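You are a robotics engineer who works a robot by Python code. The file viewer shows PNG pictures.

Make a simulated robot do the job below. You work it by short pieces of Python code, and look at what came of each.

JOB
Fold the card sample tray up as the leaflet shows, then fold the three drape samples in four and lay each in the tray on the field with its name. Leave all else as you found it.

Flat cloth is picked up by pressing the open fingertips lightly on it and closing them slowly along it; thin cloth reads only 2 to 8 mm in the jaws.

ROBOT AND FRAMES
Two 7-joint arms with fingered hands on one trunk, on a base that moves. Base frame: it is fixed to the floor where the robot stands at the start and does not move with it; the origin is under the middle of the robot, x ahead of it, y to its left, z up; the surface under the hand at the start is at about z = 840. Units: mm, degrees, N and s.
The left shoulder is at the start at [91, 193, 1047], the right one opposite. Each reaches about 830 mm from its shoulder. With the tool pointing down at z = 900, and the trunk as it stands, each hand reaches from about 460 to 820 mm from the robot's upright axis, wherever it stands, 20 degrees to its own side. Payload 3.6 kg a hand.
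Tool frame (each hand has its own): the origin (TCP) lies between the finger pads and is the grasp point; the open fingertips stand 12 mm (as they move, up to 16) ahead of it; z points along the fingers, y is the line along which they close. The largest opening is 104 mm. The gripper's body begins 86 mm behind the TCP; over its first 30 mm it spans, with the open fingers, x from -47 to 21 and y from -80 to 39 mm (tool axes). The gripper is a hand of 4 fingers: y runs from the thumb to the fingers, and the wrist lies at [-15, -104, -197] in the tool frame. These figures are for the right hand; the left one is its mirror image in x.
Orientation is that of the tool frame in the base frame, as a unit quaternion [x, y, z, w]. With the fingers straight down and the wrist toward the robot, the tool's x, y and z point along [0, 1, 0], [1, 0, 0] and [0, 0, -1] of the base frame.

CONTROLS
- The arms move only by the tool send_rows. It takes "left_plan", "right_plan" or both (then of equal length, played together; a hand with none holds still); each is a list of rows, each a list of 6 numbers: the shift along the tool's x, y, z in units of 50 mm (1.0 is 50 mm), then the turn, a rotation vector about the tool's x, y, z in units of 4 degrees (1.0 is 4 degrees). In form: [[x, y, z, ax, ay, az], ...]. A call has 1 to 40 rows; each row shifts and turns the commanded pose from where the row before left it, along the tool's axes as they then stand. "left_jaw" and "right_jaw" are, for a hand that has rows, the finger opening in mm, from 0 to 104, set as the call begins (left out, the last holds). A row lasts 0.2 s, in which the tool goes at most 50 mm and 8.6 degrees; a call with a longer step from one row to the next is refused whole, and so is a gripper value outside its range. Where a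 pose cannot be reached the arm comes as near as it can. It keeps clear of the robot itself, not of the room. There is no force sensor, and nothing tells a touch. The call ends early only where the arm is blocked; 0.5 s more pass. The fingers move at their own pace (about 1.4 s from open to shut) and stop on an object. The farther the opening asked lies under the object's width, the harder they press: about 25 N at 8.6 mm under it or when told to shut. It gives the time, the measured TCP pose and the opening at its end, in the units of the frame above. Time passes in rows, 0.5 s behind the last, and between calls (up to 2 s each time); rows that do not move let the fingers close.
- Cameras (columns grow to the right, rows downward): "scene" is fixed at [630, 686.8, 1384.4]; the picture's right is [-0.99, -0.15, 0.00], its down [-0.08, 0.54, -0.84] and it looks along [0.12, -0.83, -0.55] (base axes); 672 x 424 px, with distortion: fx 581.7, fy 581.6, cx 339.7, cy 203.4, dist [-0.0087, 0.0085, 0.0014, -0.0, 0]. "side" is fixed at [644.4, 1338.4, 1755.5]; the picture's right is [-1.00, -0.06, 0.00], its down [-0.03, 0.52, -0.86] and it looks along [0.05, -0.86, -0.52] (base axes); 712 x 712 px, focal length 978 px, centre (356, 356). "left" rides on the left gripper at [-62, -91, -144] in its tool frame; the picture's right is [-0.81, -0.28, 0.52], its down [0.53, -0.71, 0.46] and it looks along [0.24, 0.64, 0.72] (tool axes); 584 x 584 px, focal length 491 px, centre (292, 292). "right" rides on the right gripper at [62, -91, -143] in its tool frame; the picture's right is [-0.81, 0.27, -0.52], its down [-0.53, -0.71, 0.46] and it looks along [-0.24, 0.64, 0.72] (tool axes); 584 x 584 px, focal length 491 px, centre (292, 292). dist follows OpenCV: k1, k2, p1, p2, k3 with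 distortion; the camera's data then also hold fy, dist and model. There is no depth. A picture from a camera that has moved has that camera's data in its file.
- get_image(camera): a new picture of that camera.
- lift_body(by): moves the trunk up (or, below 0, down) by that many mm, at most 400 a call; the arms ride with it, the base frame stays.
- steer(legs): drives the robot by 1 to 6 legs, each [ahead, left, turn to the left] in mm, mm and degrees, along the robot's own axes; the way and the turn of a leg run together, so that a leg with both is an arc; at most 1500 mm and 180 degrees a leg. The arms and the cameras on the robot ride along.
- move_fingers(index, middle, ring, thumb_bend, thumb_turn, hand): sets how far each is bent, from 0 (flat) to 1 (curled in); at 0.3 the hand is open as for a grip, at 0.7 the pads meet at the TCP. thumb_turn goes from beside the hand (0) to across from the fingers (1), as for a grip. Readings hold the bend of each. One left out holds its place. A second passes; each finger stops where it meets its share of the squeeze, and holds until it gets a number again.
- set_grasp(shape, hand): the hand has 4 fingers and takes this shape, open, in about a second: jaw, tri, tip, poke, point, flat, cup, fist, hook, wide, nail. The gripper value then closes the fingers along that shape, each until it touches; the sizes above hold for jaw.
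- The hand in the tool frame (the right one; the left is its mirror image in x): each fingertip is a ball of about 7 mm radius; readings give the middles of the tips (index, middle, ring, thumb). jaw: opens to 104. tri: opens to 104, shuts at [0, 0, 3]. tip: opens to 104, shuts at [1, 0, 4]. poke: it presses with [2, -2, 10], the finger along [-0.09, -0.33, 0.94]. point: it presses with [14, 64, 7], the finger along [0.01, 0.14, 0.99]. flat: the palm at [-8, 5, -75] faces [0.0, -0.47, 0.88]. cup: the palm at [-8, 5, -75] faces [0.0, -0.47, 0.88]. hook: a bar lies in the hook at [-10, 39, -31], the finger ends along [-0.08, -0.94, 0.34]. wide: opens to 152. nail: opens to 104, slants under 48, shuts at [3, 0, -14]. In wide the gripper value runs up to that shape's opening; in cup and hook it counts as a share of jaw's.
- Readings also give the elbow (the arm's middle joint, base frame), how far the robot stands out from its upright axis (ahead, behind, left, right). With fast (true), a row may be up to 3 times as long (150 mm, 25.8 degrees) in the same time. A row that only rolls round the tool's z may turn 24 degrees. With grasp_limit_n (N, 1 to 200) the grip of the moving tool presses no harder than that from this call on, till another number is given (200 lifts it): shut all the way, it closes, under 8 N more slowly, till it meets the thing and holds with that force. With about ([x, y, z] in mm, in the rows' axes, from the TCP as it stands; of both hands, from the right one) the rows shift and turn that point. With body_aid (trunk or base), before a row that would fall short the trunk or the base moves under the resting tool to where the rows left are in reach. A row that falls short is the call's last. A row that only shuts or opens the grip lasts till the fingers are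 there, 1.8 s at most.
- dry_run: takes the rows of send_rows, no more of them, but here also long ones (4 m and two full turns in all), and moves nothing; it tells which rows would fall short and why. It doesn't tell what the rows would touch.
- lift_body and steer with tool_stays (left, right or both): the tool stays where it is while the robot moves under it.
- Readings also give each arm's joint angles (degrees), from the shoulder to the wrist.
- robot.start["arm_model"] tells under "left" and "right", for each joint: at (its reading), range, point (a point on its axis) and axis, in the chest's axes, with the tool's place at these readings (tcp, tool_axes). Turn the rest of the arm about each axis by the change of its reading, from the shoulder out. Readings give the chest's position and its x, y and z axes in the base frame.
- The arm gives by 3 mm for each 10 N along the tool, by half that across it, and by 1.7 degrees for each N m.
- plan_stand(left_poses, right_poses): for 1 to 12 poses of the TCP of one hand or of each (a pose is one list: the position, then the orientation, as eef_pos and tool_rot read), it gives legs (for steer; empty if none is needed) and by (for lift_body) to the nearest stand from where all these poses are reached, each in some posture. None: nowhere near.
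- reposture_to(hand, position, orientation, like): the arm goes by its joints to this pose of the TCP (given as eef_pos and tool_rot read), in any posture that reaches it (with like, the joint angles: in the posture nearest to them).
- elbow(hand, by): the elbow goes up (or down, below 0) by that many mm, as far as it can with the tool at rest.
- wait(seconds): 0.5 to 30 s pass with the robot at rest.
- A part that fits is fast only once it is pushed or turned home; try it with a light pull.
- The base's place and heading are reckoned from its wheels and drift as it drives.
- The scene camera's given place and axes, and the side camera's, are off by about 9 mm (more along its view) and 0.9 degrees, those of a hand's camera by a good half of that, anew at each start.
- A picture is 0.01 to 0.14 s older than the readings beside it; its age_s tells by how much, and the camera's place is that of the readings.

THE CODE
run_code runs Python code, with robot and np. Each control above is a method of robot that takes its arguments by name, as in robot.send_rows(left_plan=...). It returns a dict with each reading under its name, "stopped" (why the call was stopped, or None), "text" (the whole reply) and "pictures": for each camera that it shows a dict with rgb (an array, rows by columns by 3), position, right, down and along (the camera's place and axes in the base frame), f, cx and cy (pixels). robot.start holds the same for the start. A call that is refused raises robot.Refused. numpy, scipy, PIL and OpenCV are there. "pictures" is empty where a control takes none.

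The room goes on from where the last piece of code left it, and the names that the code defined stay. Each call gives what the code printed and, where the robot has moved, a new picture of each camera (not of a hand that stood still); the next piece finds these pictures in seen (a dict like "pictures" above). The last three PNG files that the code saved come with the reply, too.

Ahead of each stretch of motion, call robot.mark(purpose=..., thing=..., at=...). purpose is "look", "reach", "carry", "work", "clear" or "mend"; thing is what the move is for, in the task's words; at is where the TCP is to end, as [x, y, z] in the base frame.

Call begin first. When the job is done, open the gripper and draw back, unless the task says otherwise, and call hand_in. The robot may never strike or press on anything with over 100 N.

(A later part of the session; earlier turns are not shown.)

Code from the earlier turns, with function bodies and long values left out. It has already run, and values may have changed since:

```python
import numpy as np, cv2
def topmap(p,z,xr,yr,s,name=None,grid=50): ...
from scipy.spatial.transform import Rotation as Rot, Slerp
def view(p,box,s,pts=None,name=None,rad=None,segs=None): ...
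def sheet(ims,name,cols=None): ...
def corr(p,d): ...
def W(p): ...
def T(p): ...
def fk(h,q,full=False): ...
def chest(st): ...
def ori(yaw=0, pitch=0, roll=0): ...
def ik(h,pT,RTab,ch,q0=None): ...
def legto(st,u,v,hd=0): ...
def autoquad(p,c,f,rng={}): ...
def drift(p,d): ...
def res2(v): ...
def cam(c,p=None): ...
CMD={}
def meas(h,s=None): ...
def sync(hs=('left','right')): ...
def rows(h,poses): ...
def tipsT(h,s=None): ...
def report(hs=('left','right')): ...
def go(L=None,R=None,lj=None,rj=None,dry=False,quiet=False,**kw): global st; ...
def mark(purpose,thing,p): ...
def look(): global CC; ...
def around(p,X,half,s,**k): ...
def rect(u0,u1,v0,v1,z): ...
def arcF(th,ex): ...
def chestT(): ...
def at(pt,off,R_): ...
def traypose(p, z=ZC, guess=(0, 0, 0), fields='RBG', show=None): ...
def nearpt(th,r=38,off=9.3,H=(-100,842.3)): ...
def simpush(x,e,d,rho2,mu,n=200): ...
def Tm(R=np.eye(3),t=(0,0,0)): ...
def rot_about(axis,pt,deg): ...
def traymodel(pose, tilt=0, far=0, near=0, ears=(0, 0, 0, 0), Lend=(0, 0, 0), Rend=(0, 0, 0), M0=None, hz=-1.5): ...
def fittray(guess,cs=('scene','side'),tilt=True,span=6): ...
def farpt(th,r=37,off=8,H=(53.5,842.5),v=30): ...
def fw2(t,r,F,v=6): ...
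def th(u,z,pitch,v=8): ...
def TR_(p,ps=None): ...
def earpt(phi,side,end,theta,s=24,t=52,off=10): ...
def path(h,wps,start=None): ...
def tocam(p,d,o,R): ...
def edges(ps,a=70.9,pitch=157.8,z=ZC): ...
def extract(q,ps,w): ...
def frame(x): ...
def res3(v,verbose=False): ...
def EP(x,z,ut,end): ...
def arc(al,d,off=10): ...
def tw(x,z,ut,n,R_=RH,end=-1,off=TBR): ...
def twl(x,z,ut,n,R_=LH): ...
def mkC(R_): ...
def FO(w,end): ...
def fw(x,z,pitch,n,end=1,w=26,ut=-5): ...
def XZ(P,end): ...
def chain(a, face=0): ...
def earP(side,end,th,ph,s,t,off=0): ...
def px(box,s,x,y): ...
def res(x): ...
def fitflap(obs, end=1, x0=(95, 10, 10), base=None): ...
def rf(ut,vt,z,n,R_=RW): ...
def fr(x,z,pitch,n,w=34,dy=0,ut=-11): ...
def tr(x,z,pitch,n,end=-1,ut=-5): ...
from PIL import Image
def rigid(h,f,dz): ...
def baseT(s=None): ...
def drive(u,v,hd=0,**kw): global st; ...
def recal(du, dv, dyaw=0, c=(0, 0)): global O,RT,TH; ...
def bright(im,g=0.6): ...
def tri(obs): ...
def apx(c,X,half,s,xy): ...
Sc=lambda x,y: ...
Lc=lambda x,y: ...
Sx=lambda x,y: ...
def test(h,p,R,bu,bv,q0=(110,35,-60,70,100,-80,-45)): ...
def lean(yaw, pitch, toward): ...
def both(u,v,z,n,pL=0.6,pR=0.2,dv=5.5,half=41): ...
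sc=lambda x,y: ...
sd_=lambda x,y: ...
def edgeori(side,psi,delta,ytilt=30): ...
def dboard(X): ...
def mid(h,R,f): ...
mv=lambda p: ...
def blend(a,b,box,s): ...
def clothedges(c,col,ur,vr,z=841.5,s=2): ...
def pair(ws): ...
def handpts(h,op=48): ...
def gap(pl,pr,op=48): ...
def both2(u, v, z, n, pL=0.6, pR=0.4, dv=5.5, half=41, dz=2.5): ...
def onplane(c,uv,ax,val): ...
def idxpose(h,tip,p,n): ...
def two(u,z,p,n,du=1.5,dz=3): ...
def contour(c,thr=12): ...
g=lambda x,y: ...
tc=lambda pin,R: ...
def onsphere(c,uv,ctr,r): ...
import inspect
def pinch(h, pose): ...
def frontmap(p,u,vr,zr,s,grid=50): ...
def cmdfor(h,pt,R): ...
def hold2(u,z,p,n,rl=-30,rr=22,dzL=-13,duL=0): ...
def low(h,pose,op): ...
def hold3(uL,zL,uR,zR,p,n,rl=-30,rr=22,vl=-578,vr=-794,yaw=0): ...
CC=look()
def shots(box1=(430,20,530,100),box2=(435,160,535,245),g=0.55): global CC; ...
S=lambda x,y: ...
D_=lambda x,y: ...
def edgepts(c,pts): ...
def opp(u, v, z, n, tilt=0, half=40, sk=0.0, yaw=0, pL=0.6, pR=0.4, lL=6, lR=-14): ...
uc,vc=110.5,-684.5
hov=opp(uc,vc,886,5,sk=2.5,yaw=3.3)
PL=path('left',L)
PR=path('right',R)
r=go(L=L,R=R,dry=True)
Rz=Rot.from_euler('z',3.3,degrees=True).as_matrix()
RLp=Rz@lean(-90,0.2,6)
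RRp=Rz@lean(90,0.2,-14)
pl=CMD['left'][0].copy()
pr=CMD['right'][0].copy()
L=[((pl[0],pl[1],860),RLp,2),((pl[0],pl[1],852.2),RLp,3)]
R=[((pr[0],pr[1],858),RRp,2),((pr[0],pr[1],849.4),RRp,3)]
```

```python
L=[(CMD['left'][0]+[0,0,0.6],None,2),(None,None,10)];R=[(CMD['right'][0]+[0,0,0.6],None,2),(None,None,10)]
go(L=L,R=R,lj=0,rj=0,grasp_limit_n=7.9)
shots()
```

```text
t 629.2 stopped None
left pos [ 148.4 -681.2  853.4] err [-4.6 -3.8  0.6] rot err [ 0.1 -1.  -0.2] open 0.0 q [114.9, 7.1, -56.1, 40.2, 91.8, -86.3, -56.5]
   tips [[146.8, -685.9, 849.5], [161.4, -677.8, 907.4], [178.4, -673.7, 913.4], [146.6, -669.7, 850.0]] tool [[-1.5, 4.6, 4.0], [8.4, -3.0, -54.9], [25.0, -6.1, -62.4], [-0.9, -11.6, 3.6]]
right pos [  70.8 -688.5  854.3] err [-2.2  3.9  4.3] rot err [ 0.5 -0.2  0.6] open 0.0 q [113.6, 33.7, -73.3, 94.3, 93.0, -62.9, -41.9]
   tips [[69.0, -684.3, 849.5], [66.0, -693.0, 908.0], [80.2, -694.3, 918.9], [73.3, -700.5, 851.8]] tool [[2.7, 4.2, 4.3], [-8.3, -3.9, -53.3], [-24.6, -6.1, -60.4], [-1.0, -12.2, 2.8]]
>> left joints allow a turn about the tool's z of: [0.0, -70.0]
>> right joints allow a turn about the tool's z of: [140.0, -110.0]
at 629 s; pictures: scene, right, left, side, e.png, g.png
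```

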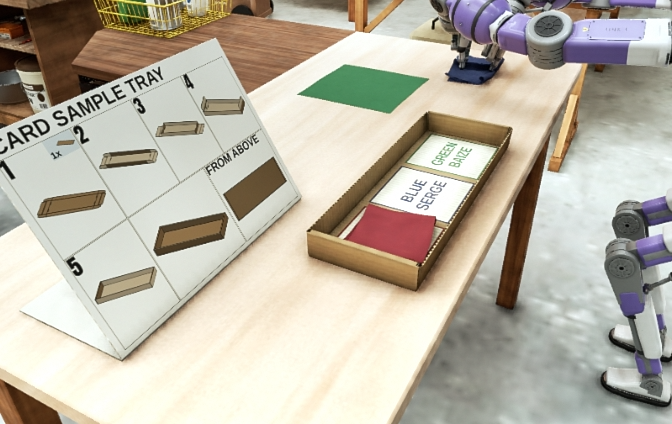

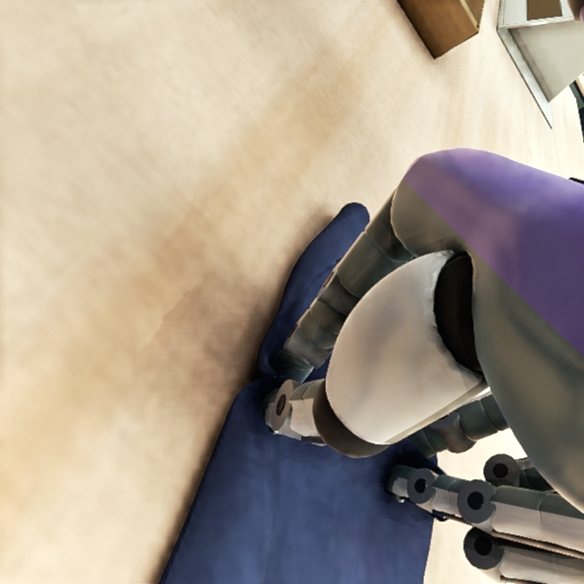

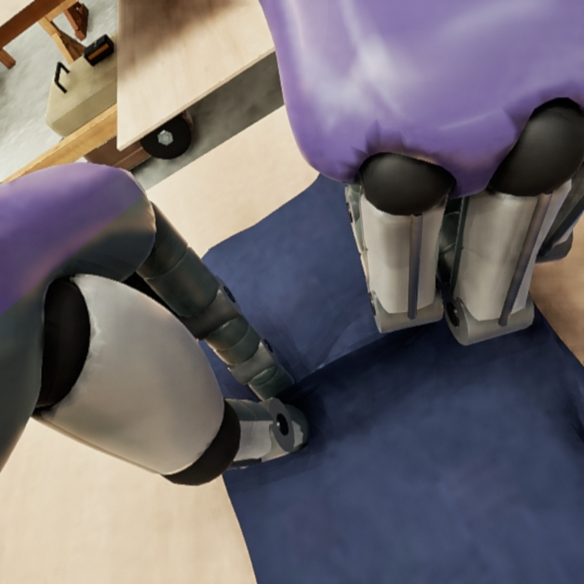

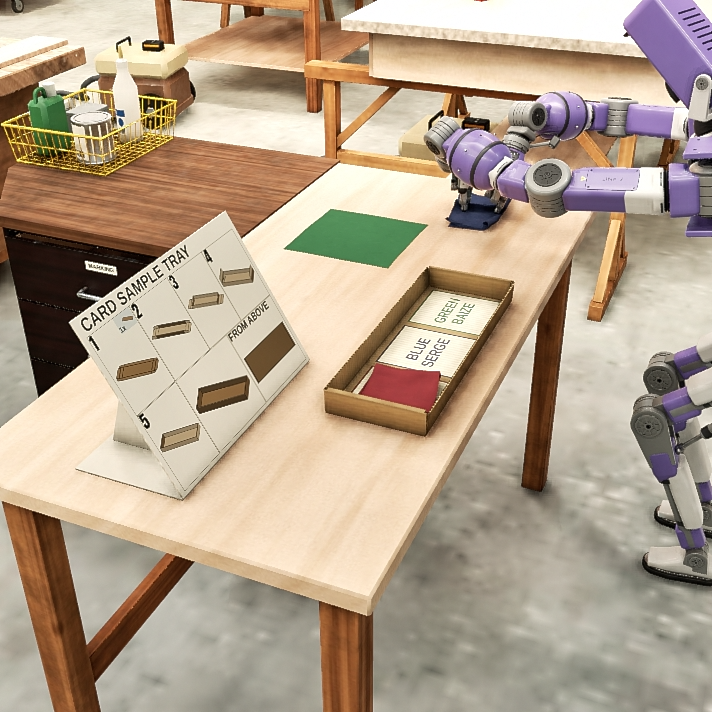

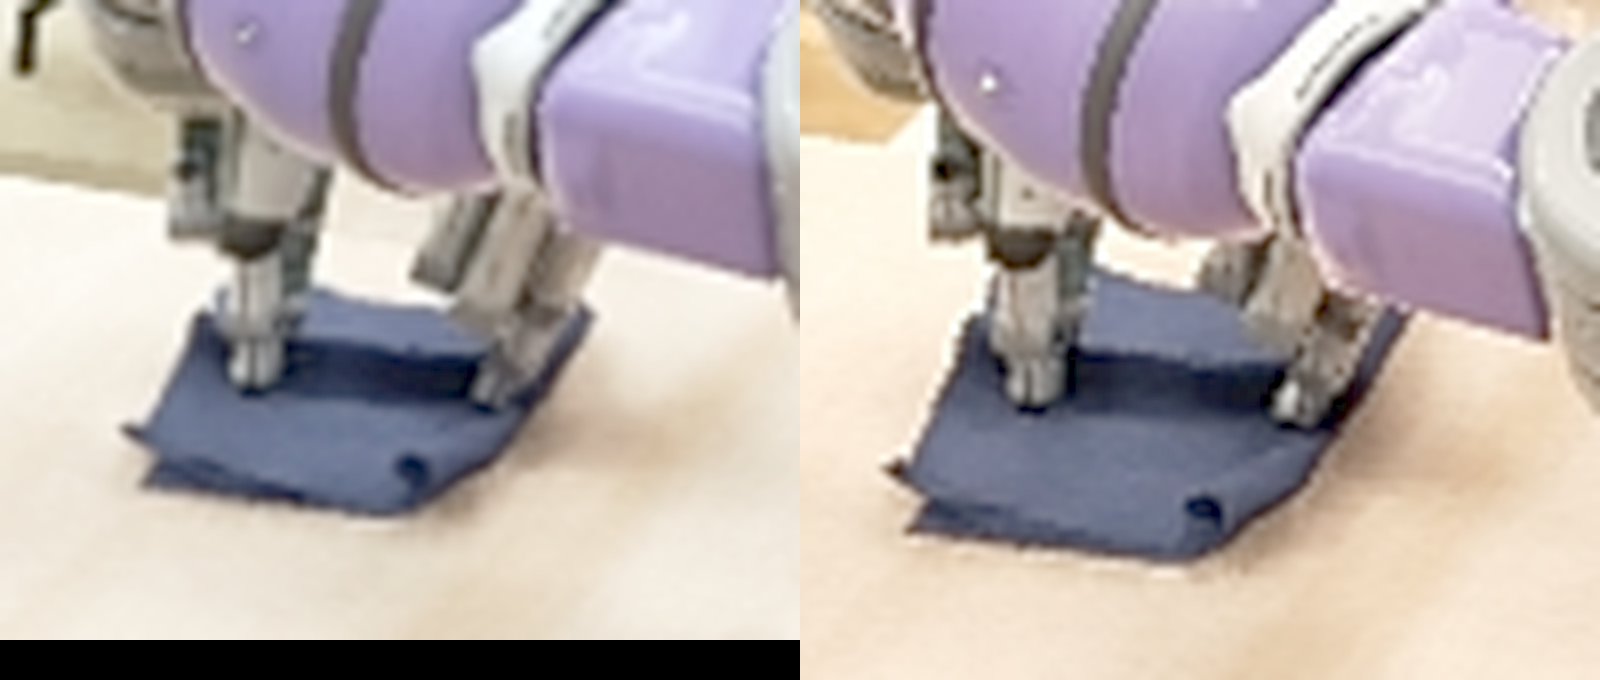

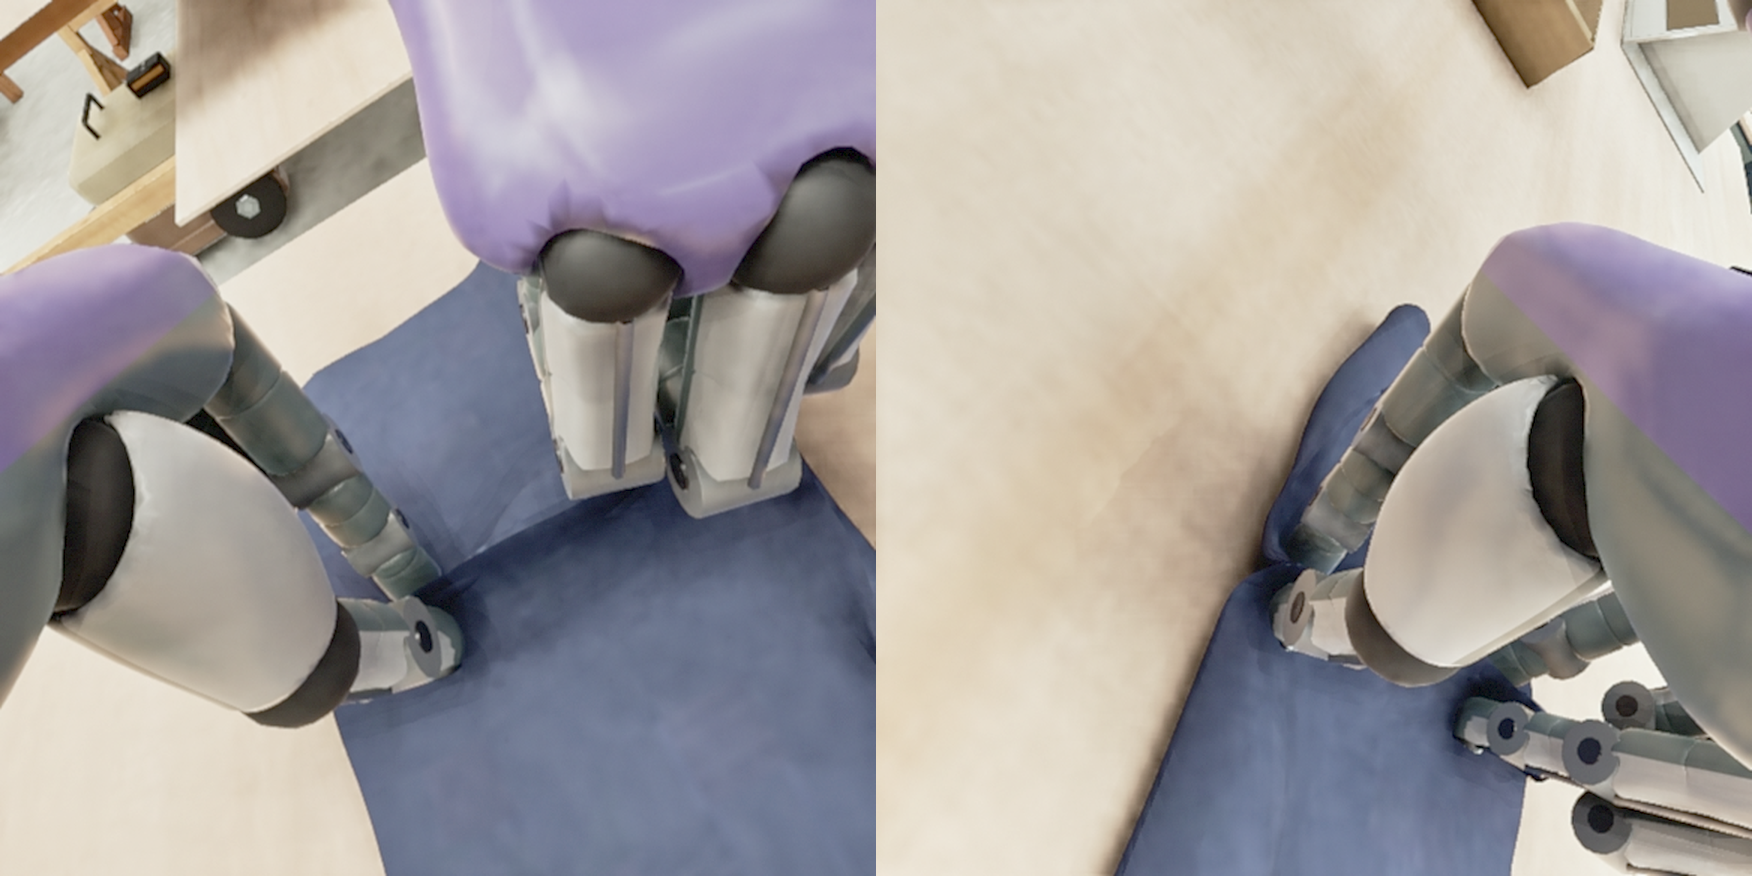

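```python
def pin2(h):
    t=tipsT(h); return (np.array(t[0])+np.array(t[3]))/2
BL=np.array([-5,-4,-2.3]); BR=np.array([-1.8,3.9,1.8])      # reading minus command in this posture
OL=np.array([-1.2,-3.5,3.8]); OR_=np.array([0.9,-4,3.5])     # pinch in the tool frame
def opp2(u,v,z,n,tilt=0,half=37.7,lL=6,lR=-14,dz=0,dv=0):
    RL=lean(-90,0.2-tilt,lL); RR=lean(90,0.2+tilt,lR)
    return (np.array([u+half,v+dv/2,z+dz/2])-BL-RL@OL,RL,n),(np.array([u-half,v-dv/2,z-dz/2])-BR-RR@OR_,RR,n)
print(pin2('left'),pin2('right'),np.linalg.norm(pin2('left')-pin2('right')))
L,R=pair([opp2(108.5,-685,866,3,dv=12),opp2(107,-685,915,4,dv=4),opp2(103,-685,978,5)])
r=go(L=L,R=R,dry=True)
if 'every row' in r['text']:
    mark('carry','blue sample',R[-1][0])
    go(L=L,R=R)
    shots((430,0,530,100),(435,140,535,245))
```

```text
[ 146.6954263  -677.75733277  849.7378455 ] [  71.11476577 -692.42634985  850.63010063] 76.99618449380738
left rows 12 max step [14.2  1.1]
right rows 12 max step [14.2  1.1]
every row is in reach
left fingertips at the last pose, as now bent (base frame): [[517.0, -879.0, 979.0], [533.0, -877.0, 1037.0], [551.0, -880.0, 1042.0], [523.0, -863.0, 979.0]]
right fingertips at the last pose, as now bent (base frame): [[450.0, -839.0, 977.0], [444.0, -844.0, 1035.0], [456.0, -853.0, 1046.0], [447.0, -855.0, 979.0]]
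t 632.1 stopped None
left pos [ 141.2 -687.   981.9] err [-6.1 -2.5 -2. ] rot err [-0.2 -0.4  0.1] open 0.0 q [130.3, 0.0, -51.7, 25.0, 92.9, -98.0, -58.6]
   tips [[139.0, -691.4, 977.7], [155.1, -684.4, 1038.8], [172.2, -683.1, 1045.3], [140.0, -675.6, 978.6]] tool [[-1.8, 4.4, 4.4], [8.3, -2.5, -58.0], [24.7, -3.8, -66.1], [-0.8, -11.4, 3.4]]
right pos [  65.6 -682.1  980.8] err [-1.5  2.8  1. ] rot err [ 0.4 -0.3  0.8] open 0.0 q [125.9, 30.5, -67.3, 91.9, 98.3, -74.0, -33.0]
   tips [[65.0, -679.1, 976.2], [59.9, -684.3, 1039.7], [73.3, -686.6, 1050.9], [67.4, -694.2, 978.3]] tool [[1.7, 2.9, 4.3], [-9.0, -1.9, -58.5], [-24.7, -4.4, -66.1], [-1.0, -12.2, 2.8]]
>> left joints allow a turn about the tool's z of: [0.0, -70.0]
>> right joints allow a turn about the tool's z of: [120.0, -100.0]
at 633 s; pictures: scene, right, left, side, e.png, g.png
```

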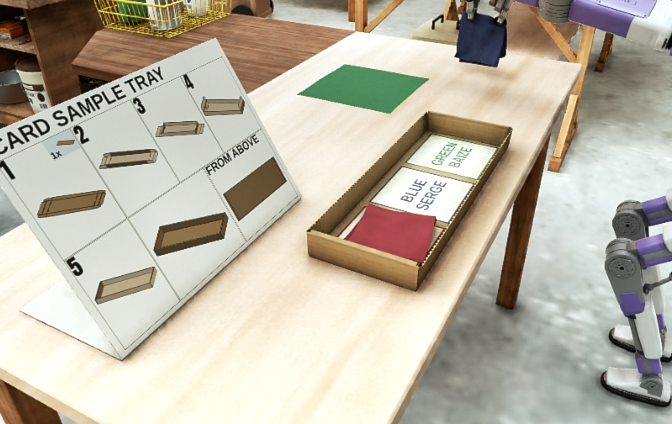

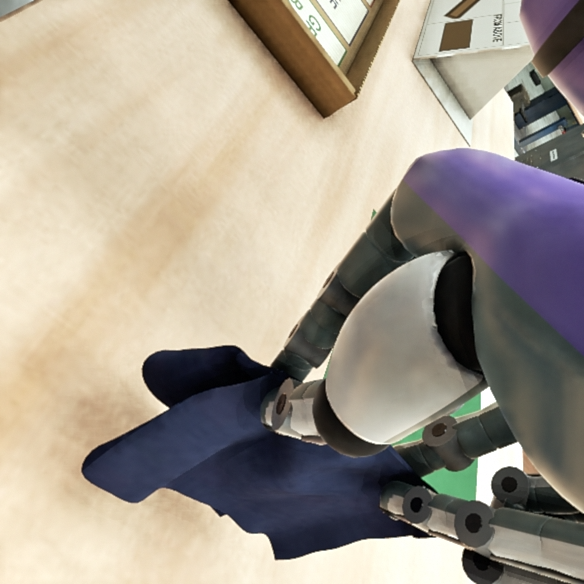

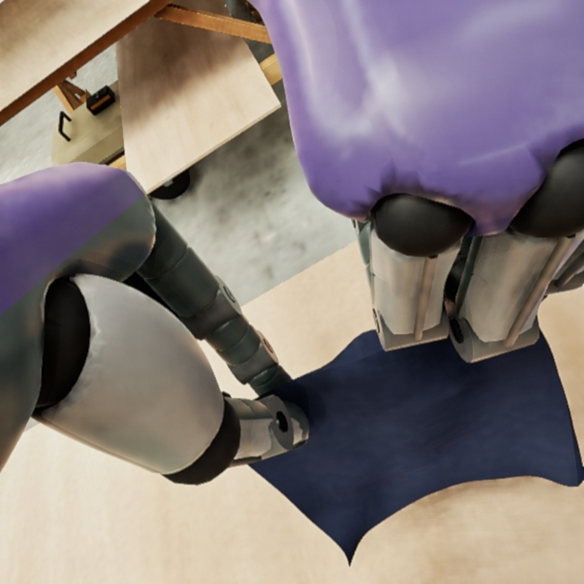

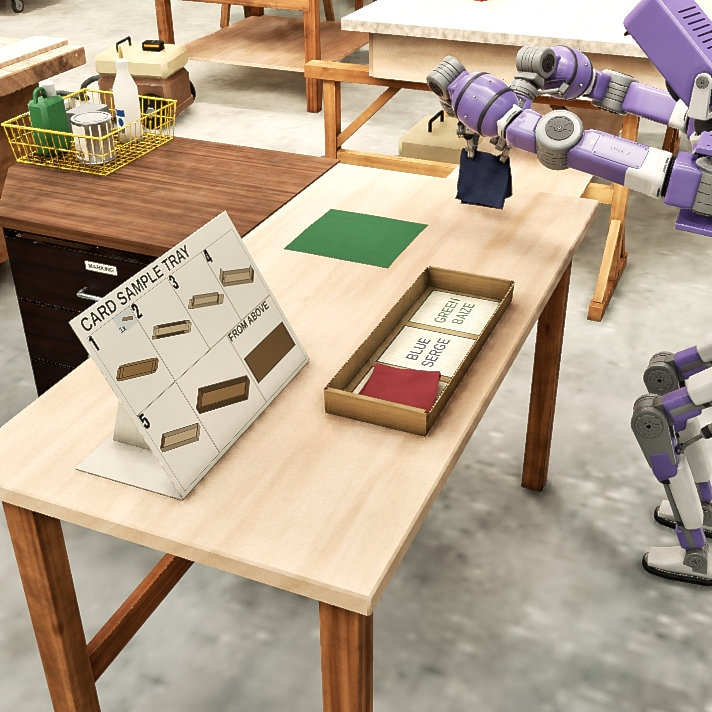

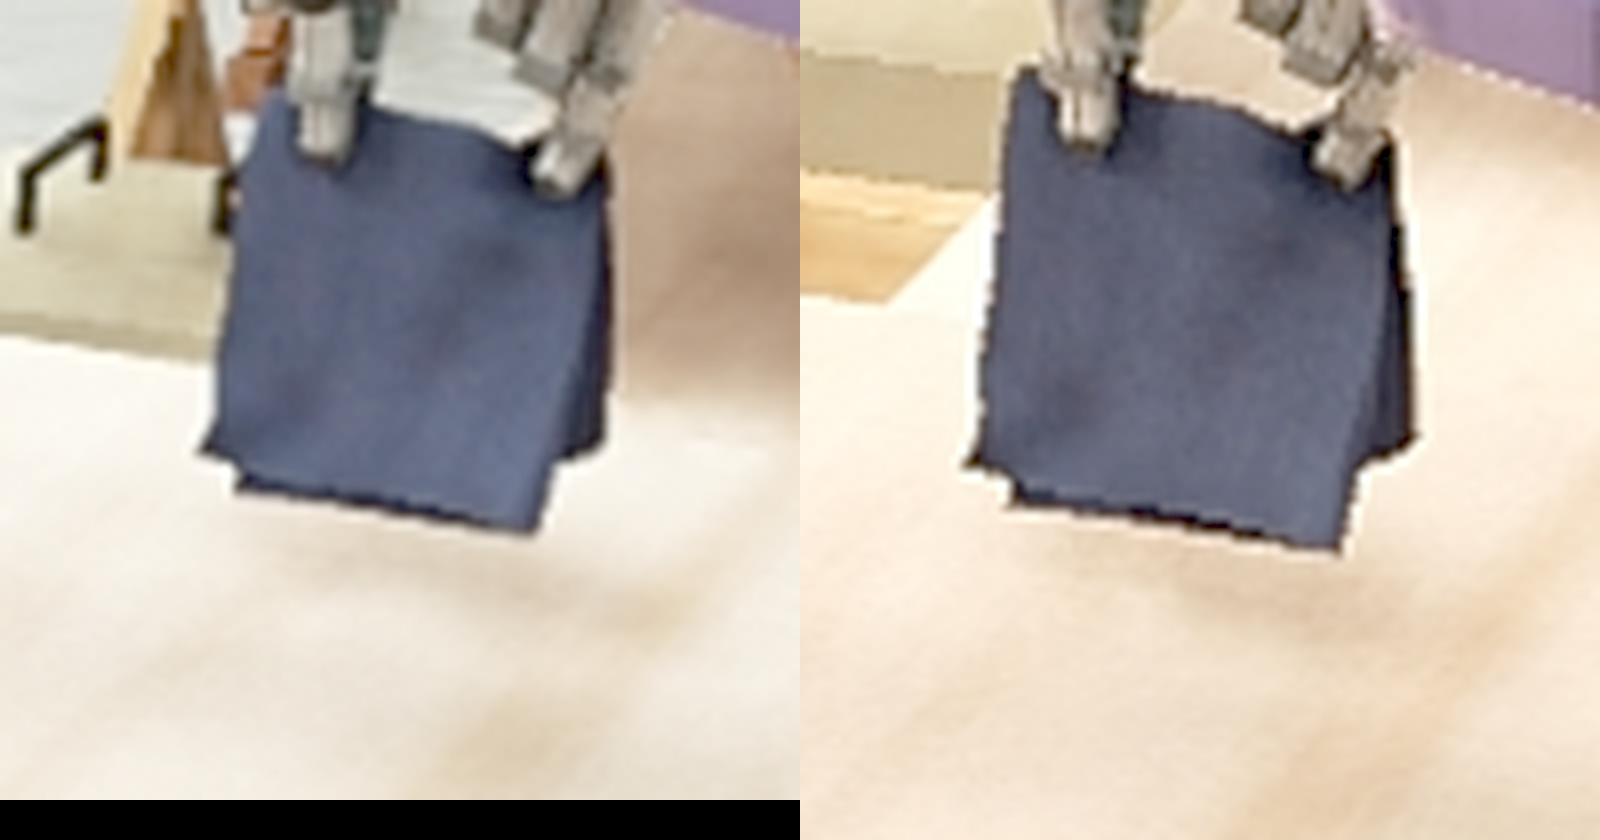

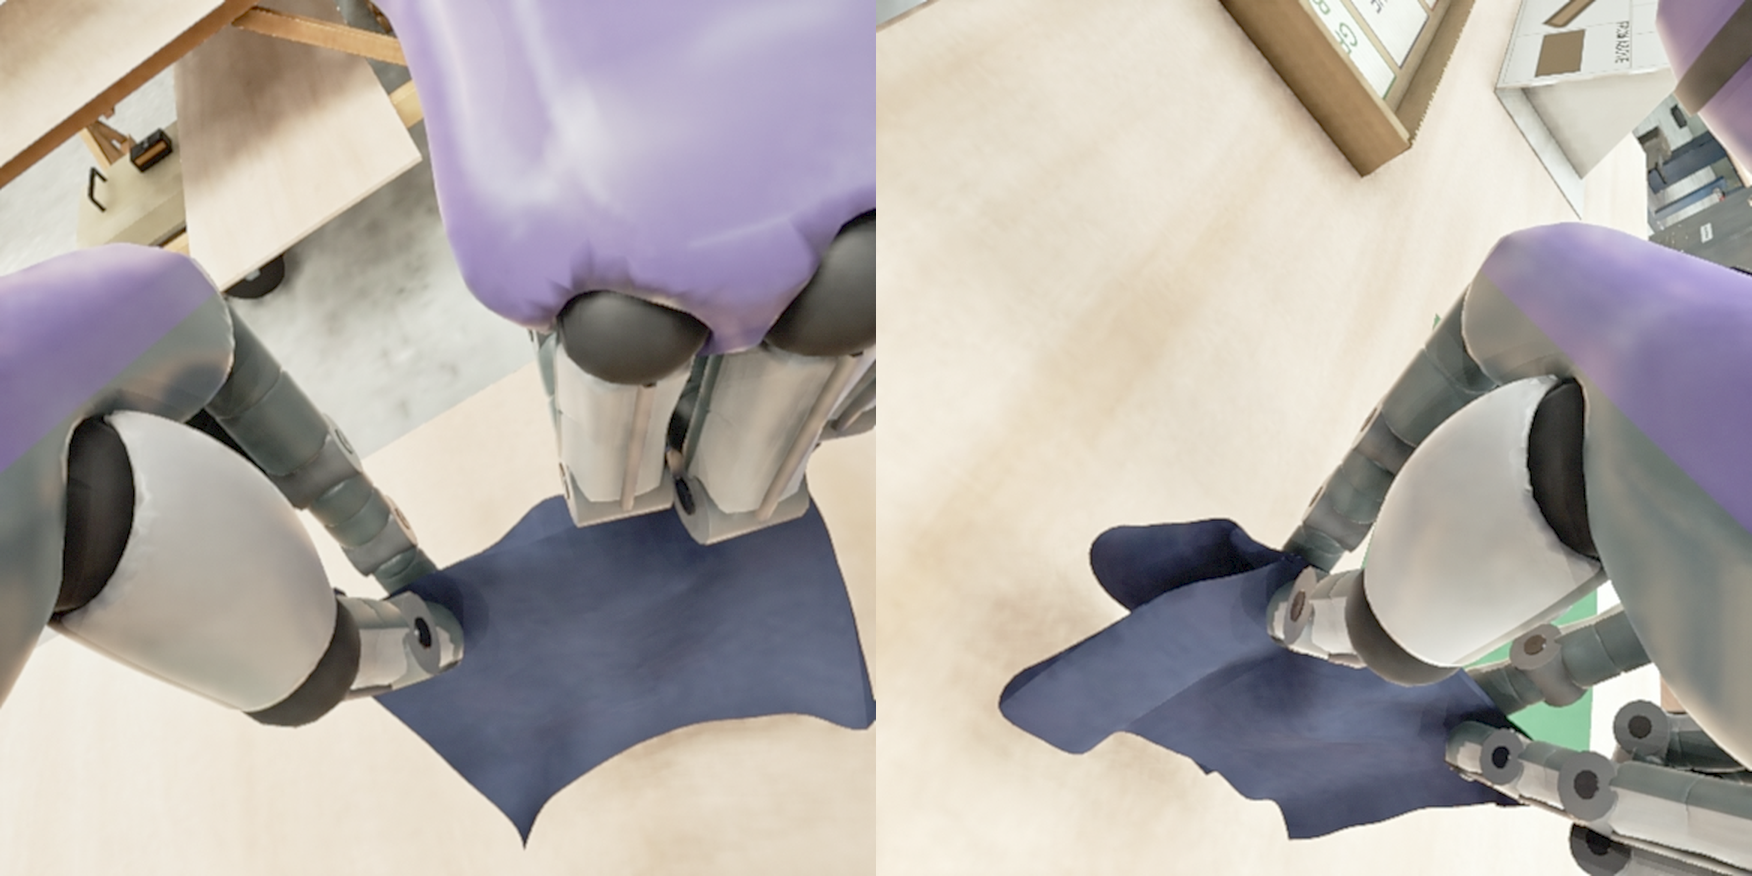

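```python
S=lambda x,y:(430+x/8-.5,0+y/8-.5); D_=lambda x,y:(435+(x-800)/8-.5,140+y/8-.5)
print('lead far tip',tri([(CC['scene'],S(198,452)),(CC['side'],D_(963,463)),(CC['left'],(350,566))]))
print('lead near',tri([(CC['scene'],S(535,535)),(CC['side'],D_(1338,552)),(CC['left'],(578,486))]))
print('lead near R',tri([(CC['scene'],S(535,535)),(CC['side'],D_(1338,552)),(CC['right'],(150,375))]))
print('trail near',tri([(CC['scene'],S(605,440)),(CC['side'],D_(1418,440)),(CC['right'],(84,470))]))
for bu,bv in ((-560,-200),(-530,-200),(-530,-160),(-500,-200),(-560,-120)):
  for (v,z,tl) in ((-330,965,0),(-265,955,5),(-200,935,10),(-9,868,22),(45,870,10)):
    a,b=opp2(5,v,z,1,tl)
    print(bu,bv,v,tl,test('left',np.array(a[0]),a[1],bu,bv),test('right',np.array(b[0]),b[1],bu,bv))
print(robot.start['arm_model']['left']['range'],robot.start['arm_model']['right']['range'])
```

```text
lead far tip (array([ 161.9, -648.8,  882.6]), [0.8, 0.6, 6.8])
lead near (array([  50.7, -645.4,  872.6]), [1.7, 2.1, 20.5])
lead near R (array([  52.5, -659.9,  869.1]), [1.2, 1.1, 10.8])
trail near (array([  45.7, -719.3,  882.6]), [0.4, 0.9, 7.6])
-560 -200 -330 0 ([136, -16, -72, 11, 112, -88, -57], 3.2, 7) ([119, 50, -60, 102, 104, -79, -42], 0.0, 36)
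-560 -200 -265 5 ([126, 5, -63, 43, 106, -86, -48], 0.0, 28) ([123, 40, -66, 103, 96, -78, -31], 0.0, 37)
-560 -200 -200 10 ([119, 17, -60, 54, 109, -85, -50], 0.0, 30) ([125, 29, -72, 99, 89, -78, -22], 0.0, 37)
-560 -200 -9 22 ([108, 35, -51, 44, 118, -96, -76], 0.0, 19) ([127, -12, -85, 63, 80, -77, -16], 0.0, 11)
-560 -200 45 10 ([117, 36, -64, 38, 117, -100, -80], 0.0, 15) ([125, -14, -82, 60, 80, -67, -19], 0.0, 9)
-530 -200 -330 0 ([130, -3, -68, 42, 106, -85, -40], 0.0, 20) ([118, 54, -58, 109, 105, -78, -38], 0.0, 35)
-530 -200 -265 5 ([123, 11, -64, 59, 107, -83, -39], 0.0, 32) ([123, 43, -65, 110, 96, -78, -26], 0.0, 34)
-530 -200 -200 10 ([117, 23, -60, 68, 109, -82, -43], 0.0, 33) ([125, 31, -72, 107, 89, -78, -17], 0.0, 37)
-530 -200 -9 22 ([103, 42, -49, 60, 121, -92, -70], 0.0, 23) ([128, -10, -85, 72, 79, -78, -9], 0.0, 13)
-530 -200 45 10 ([113, 45, -63, 56, 120, -95, -73], 0.0, 20) ([124, -12, -82, 69, 78, -68, -11], 0.0, 11)
-530 -160 -330 0 ([132, -14, -67, 27, 105, -85, -45], 0.0, 9) ([116, 59, -57, 108, 108, -79, -44], 0.0, 36)
-530 -160 -265 5 ([125, 5, -65, 54, 106, -82, -39], 0.0, 28) ([121, 49, -64, 111, 100, -78, -31], 0.0, 33)
-530 -160 -200 10 ([117, 17, -60, 66, 107, -81, -41], 0.0, 34) ([125, 37, -71, 109, 91, -78, -20], 0.0, 35)
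-530 -160 -9 22 ([101, 39, -48, 65, 118, -88, -65], 0.0, 27) ([127, -2, -85, 81, 79, -79, -7], 0.0, 21)
-530 -160 45 10 ([111, 43, -62, 62, 118, -91, -68], 0.0, 24) ([123, -4, -81, 79, 76, -70, -9], 0.0, 19)
-500 -200 -330 0 ([128, 2, -68, 58, 105, -82, -31], 0.0, 25) ([117, 57, -57, 116, 106, -77, -34], 0.0, 28)
-500 -200 -265 5 ([122, 16, -64, 71, 106, -81, -32], 0.0, 34) ([122, 45, -65, 117, 97, -77, -21], 0.0, 27)
-500 -200 -200 10 ([115, 27, -59, 79, 109, -80, -37], 0.0, 35) ([126, 32, -72, 114, 89, -78, -11], 0.0, 30)
-500 -200 -9 22 ([97, 47, -46, 72, 122, -88, -66], 0.0, 27) ([128, -9, -86, 79, 79, -79, -3], 0.0, 14)
-500 -200 45 10 ([110, 51, -62, 68, 121, -92, -69], 0.0, 23) ([125, -11, -83, 77, 76, -69, -4], 0.0, 12)
-560 -120 -330 0 ([136, -22, -80, 11, 119, -78, -53], 23.3, 1) ([117, 59, -58, 98, 110, -82, -54], 0.0, 33)
-560 -120 -265 5 ([132, -15, -58, 14, 101, -86, -57], 0.2, 8) ([121, 51, -63, 103, 102, -80, -41], 0.0, 35)
-560 -120 -200 10 ([121, 6, -60, 47, 106, -82, -48], 0.0, 29) ([124, 41, -70, 104, 94, -79, -30], 0.0, 36)
-560 -120 -9 22 ([105, 30, -49, 55, 115, -88, -66], 0.0, 27) ([126, 4, -84, 82, 80, -79, -13], 0.0, 27)
-560 -120 45 10 ([114, 34, -61, 52, 115, -92, -68], 0.0, 23) ([122, 2, -79, 80, 78, -70, -15], 0.0, 25)
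[[-66.0, 170.0], [-23.0, 147.0], [-147.0, 147.0], [2.0, 144.0], [-164.0, 164.0], [-115.0, 115.0], [-172.0, 172.0]] [[-66.0, 170.0], [-23.0, 147.0], [-147.0, 147.0], [2.0, 144.0], [-164.0, 164.0], [-115.0, 115.0], [-172.0, 172.0]]
at 633 s; pictures: none, as the robot has not moved
```

```python
L,R=pair([opp2(47,-780,970,7)])
r=go(L=L,R=R,dry=True)
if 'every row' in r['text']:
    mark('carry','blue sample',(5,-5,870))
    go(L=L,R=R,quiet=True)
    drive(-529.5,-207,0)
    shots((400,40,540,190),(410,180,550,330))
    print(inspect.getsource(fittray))
```

```text
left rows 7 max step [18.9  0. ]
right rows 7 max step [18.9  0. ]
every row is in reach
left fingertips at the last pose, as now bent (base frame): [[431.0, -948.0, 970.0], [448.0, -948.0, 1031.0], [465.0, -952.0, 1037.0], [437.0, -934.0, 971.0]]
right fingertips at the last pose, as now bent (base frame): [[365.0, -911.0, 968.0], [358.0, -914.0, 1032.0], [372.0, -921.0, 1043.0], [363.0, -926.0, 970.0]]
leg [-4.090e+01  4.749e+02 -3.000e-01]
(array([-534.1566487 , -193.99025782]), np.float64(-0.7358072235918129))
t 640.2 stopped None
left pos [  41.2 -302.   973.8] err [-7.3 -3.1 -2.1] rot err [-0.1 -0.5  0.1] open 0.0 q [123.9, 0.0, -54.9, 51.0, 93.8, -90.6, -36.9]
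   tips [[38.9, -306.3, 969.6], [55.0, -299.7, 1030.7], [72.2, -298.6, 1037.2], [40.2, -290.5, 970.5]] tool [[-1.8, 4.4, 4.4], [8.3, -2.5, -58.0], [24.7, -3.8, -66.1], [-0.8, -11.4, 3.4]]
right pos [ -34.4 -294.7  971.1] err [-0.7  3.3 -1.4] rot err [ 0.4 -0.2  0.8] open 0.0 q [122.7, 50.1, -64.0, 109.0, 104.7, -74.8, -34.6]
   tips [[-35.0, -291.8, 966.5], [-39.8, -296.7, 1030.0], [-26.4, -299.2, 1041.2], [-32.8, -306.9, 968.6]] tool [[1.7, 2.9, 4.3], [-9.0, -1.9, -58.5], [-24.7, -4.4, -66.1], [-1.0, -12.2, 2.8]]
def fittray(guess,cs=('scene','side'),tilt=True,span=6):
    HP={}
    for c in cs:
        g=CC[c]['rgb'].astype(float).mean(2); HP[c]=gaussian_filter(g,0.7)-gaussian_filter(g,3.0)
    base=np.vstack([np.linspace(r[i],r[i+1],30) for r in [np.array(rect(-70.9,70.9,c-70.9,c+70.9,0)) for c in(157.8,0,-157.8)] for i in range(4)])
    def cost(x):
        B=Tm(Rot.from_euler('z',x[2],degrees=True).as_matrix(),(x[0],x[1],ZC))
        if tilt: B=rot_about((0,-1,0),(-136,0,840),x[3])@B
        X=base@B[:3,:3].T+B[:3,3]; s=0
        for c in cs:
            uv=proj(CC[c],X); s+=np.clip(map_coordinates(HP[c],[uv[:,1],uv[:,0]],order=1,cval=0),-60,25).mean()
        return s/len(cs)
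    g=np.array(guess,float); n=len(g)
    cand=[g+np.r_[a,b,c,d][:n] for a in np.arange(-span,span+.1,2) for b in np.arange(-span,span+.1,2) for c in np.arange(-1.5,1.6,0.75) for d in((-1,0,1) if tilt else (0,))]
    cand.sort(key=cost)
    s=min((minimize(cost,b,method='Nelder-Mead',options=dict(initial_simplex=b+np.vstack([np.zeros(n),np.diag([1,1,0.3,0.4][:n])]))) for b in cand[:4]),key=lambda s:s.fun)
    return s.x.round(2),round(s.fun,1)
at 640 s; pictures: scene, right, left, side, g.png
```

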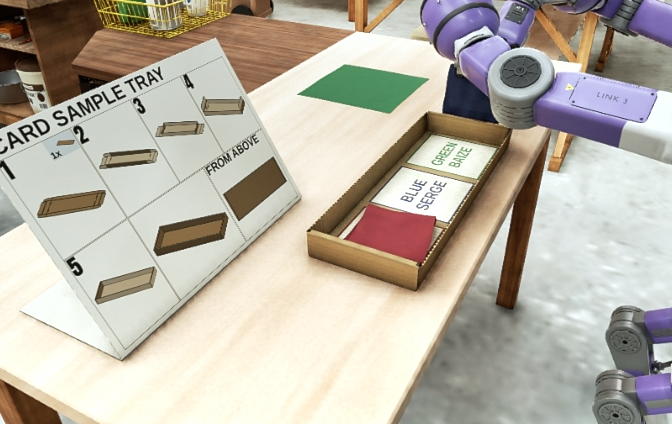

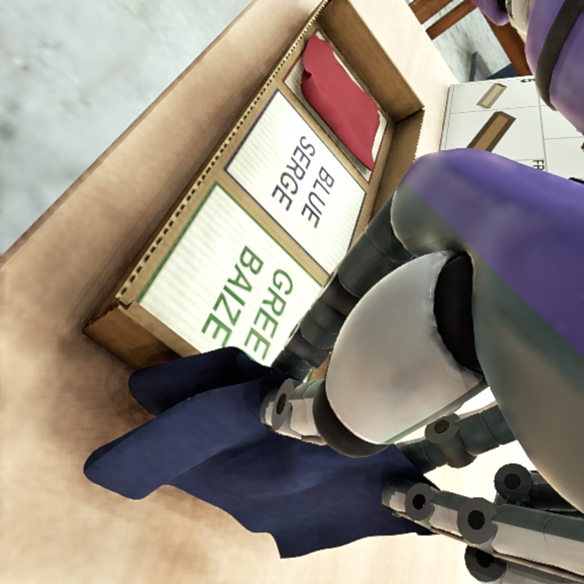

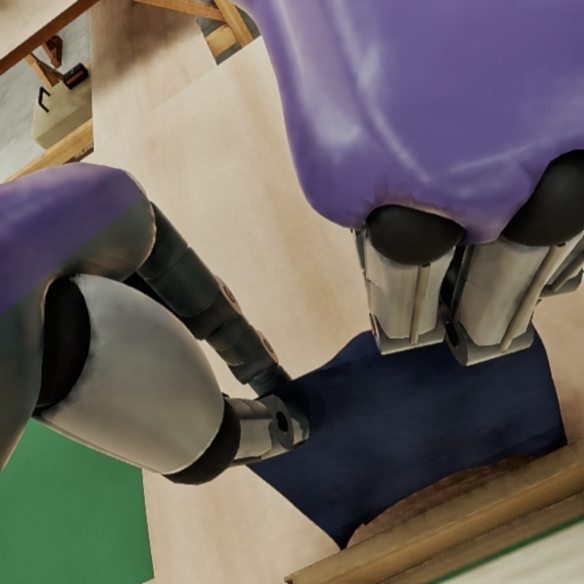

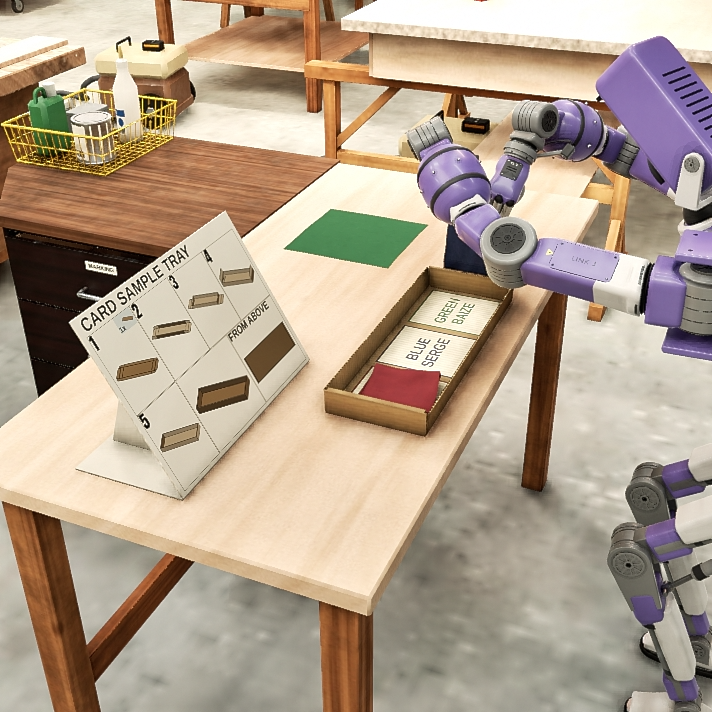

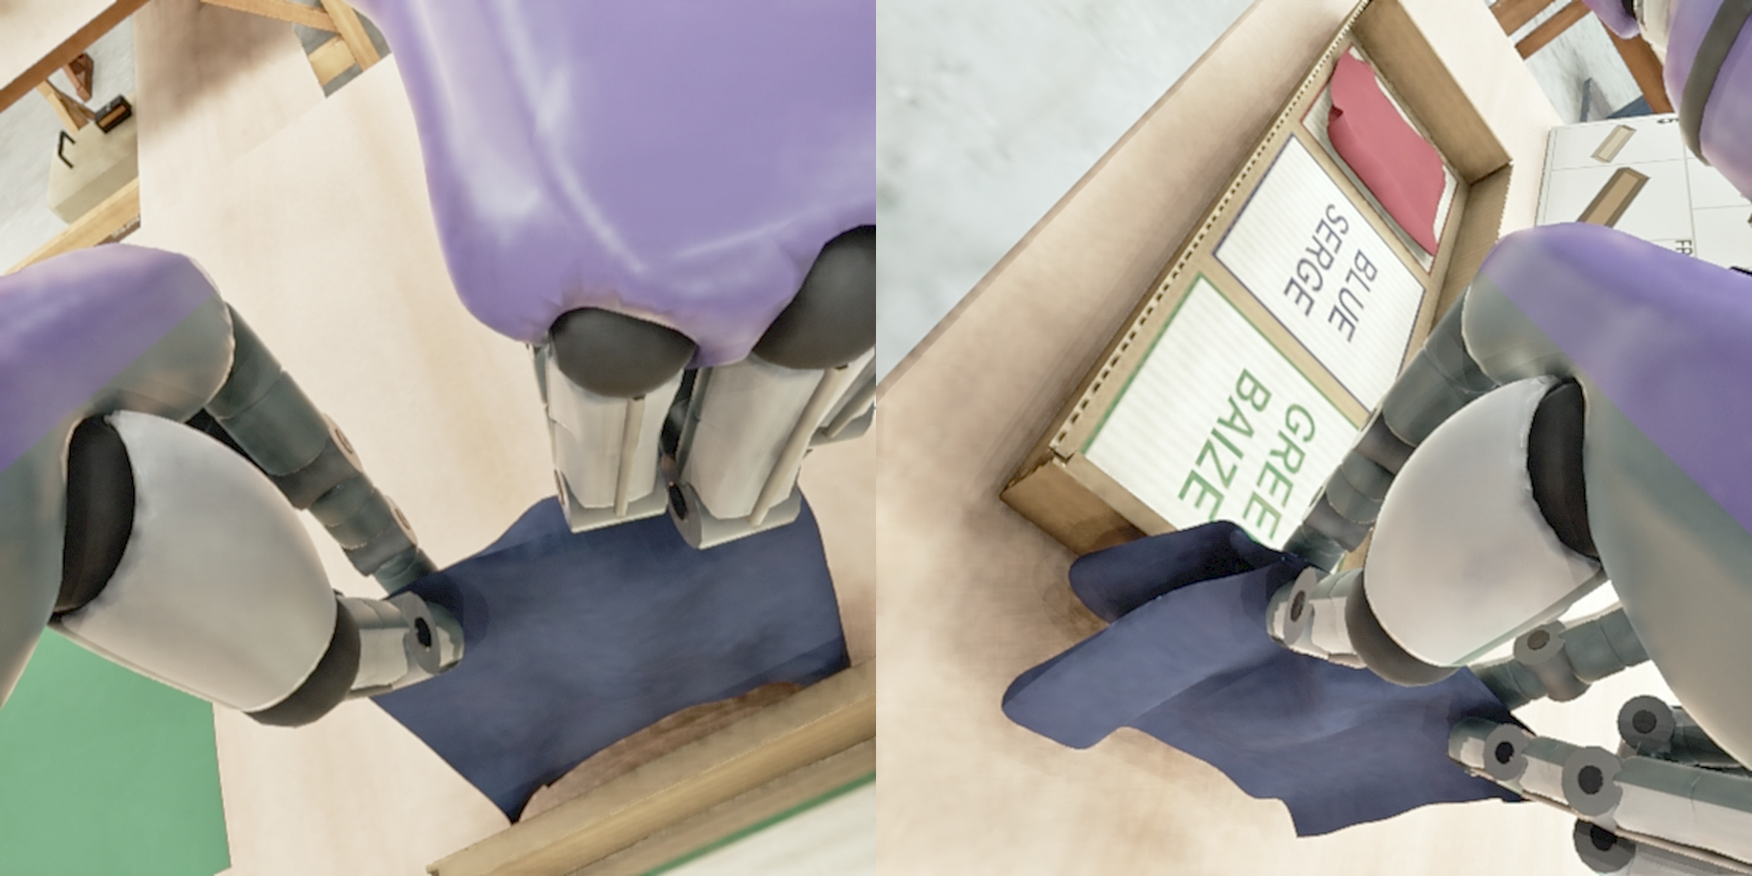

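```python
print('fixed',fittray((6.5,-32,-0.2),tilt=False))
best=min((fittray((6.5+a,-32+b,-0.2),cs=('right',),tilt=False) for a in(-10,0,10) for b in(-10,0,10)),key=lambda x:x[1]); print('right cam',best)
sheet([topmap(CC['right'],843,(-130,140),(-330,230),2),topmap(CC['left'],840,(-50,300),(-620,-230),1.6)],'e.png',1)
print(onplane('left',(154,578),2,841),onplane('left',(286,579),2,887))
```

```text
fixed (array([  6.26, -32.15,  -0.27]), np.float64(-18.3))
right cam (array([  6.04, -19.41,  -0.21]), np.float64(-25.2))
[ 196.8 -309.   841. ] [  90.6 -265.7  887. ]
at 640 s; pictures: e.png
```

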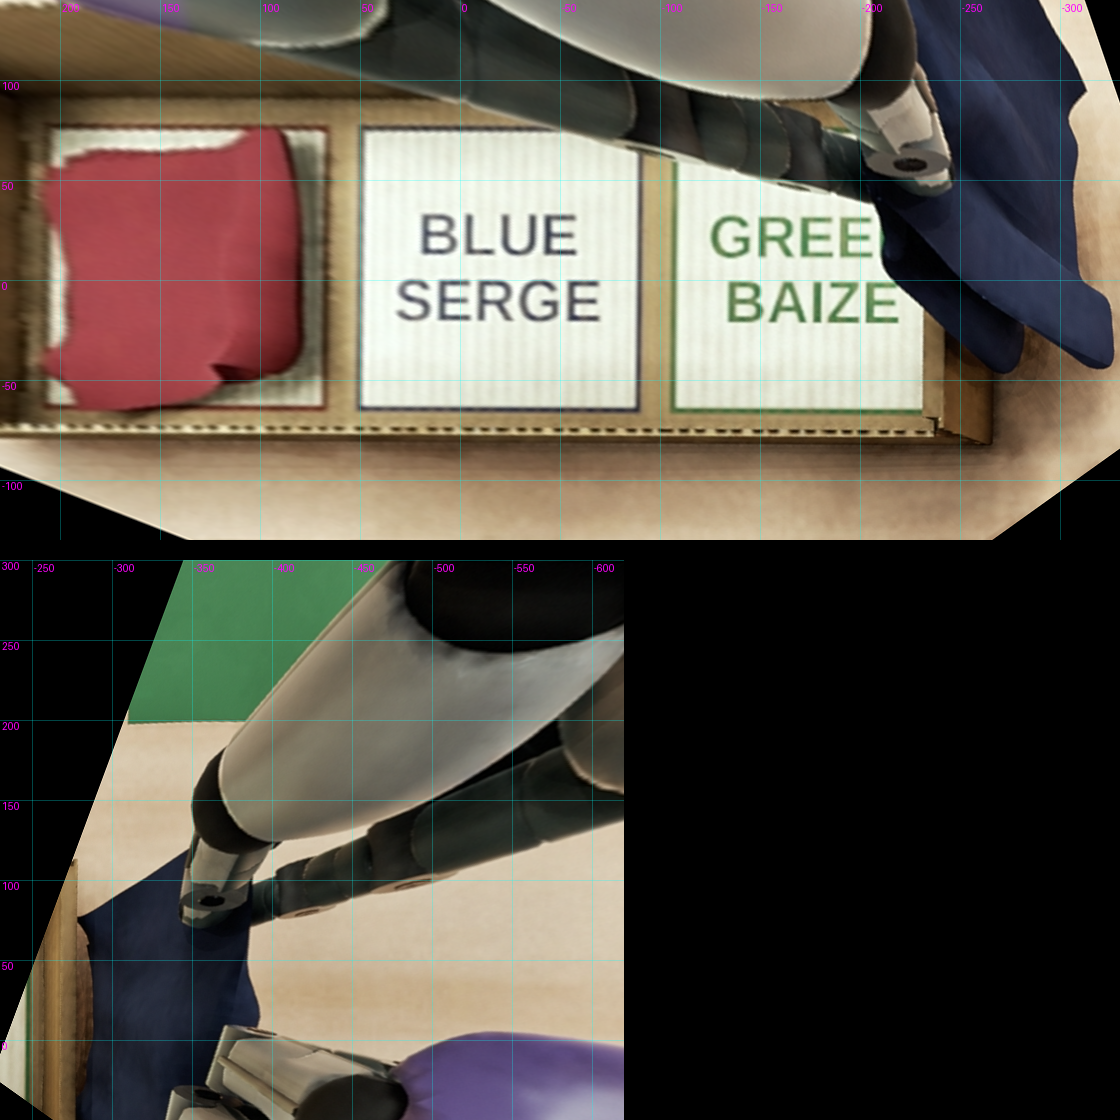

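```python
recal(-0.2,12.6)
CC=look(); print('fixed',fittray((6.5,-32,-0.2),tilt=False),'right',fittray((6.5,-32,-0.2),cs=('right',),tilt=False))
BL=np.array([-6,-3.2,-2.2]); BR=np.array([-1.2,3.4,0.5])
print(pin2('left'),pin2('right'))
ws=[opp2(3,-268,958,3,2),opp2(3,-225,940,3,6),opp2(3,-180,924,3,10),opp2(3,-120,912,4,14),opp2(3,-70,896,4,18),opp2(3,-38,880,3,21),opp2(3,-18,871,3,23)]
L,R=pair(ws)
PL=path('left',L);PR=path('right',R); print(min(gap(a,b,0) for a,b in zip(PL,PR)),low('left',PL[-1],0),low('right',PR[-1],0))
r=go(L=L,R=R,dry=True)
def shotsT(g=0.6): shots((370,110,520,240),(375,270,525,410),g) if False else None
if 'every row' in r['text']:
    mark('carry','blue sample',R[-1][0])
    go(L=L,R=R)
    CC=look()
    sheet([bright(view(CC['scene'],(350,110,520,250),5),0.6),bright(view(CC['side'],(360,270,530,410),5),0.6)],'e.png')
    sheet([bright(Image.fromarray(CC[k]['rgb']).resize((876,876),Image.LANCZOS),0.6) for k in('left','right')],'g.png')
```

```text
fixed (array([  6.26, -32.15,  -0.27]), np.float64(-18.3)) right (array([  6.24, -32.01,  -0.21]), np.float64(-26.2))
[  39.78514193 -311.02681147  970.04450512] [ -33.66009573 -311.98672162  967.56623878]
29.390950435813558 (862.5, array([-0., -7.,  3., 10.])) (857.1, array([0., 7., 4., 9.]))
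left rows 23 max step [16.4  1.3]
right rows 23 max step [16.4  1.3]
every row is in reach
left fingertips at the last pose, as now bent (base frame): [[655.0, -205.0, 873.0], [679.0, -182.0, 927.0], [697.0, -184.0, 931.0], [660.0, -192.0, 868.0]]
right fingertips at the last pose, as now bent (base frame): [[588.0, -166.0, 868.0], [590.0, -145.0, 929.0], [604.0, -150.0, 940.0], [585.0, -179.0, 875.0]]
t 645.4 stopped None
left pos [ 41.2 -19.4 874.9] err [-7.2 -2.8 -3. ] rot err [ 0.  -0.3  0.1] open 0.0 q [94.8, 39.3, -34.9, 64.4, 112.6, -94.6, -65.7]
   tips [[38.9, -25.0, 873.7], [54.6, 5.4, 926.3], [71.6, 9.8, 931.6], [39.7, -10.2, 867.5]] tool [[-2.2, 4.6, 3.5], [8.3, -2.5, -58.0], [24.7, -3.8, -66.1], [-0.8, -11.4, 3.4]]
right pos [-36.4 -12.6 874.2] err [-3.4  3.7  1.9] rot err [ 0.5 -0.3  0.7] open 0.0 q [130.8, -10.8, -88.6, 71.5, 83.2, -75.7, -9.3]
   tips [[-36.8, -11.6, 868.9], [-41.4, 8.1, 929.4], [-28.1, 8.9, 941.0], [-35.8, -25.0, 876.5]] tool [[1.7, 2.9, 4.3], [-9.0, -1.9, -58.5], [-24.7, -4.4, -66.1], [-1.0, -12.2, 2.8]]
>> left joints allow a turn about the tool's z of: [30.0, -60.0]
>> right joints allow a turn about the tool's z of: [70.0, -30.0]
at 645 s; pictures: scene, right, left, side, e.png, g.png
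```

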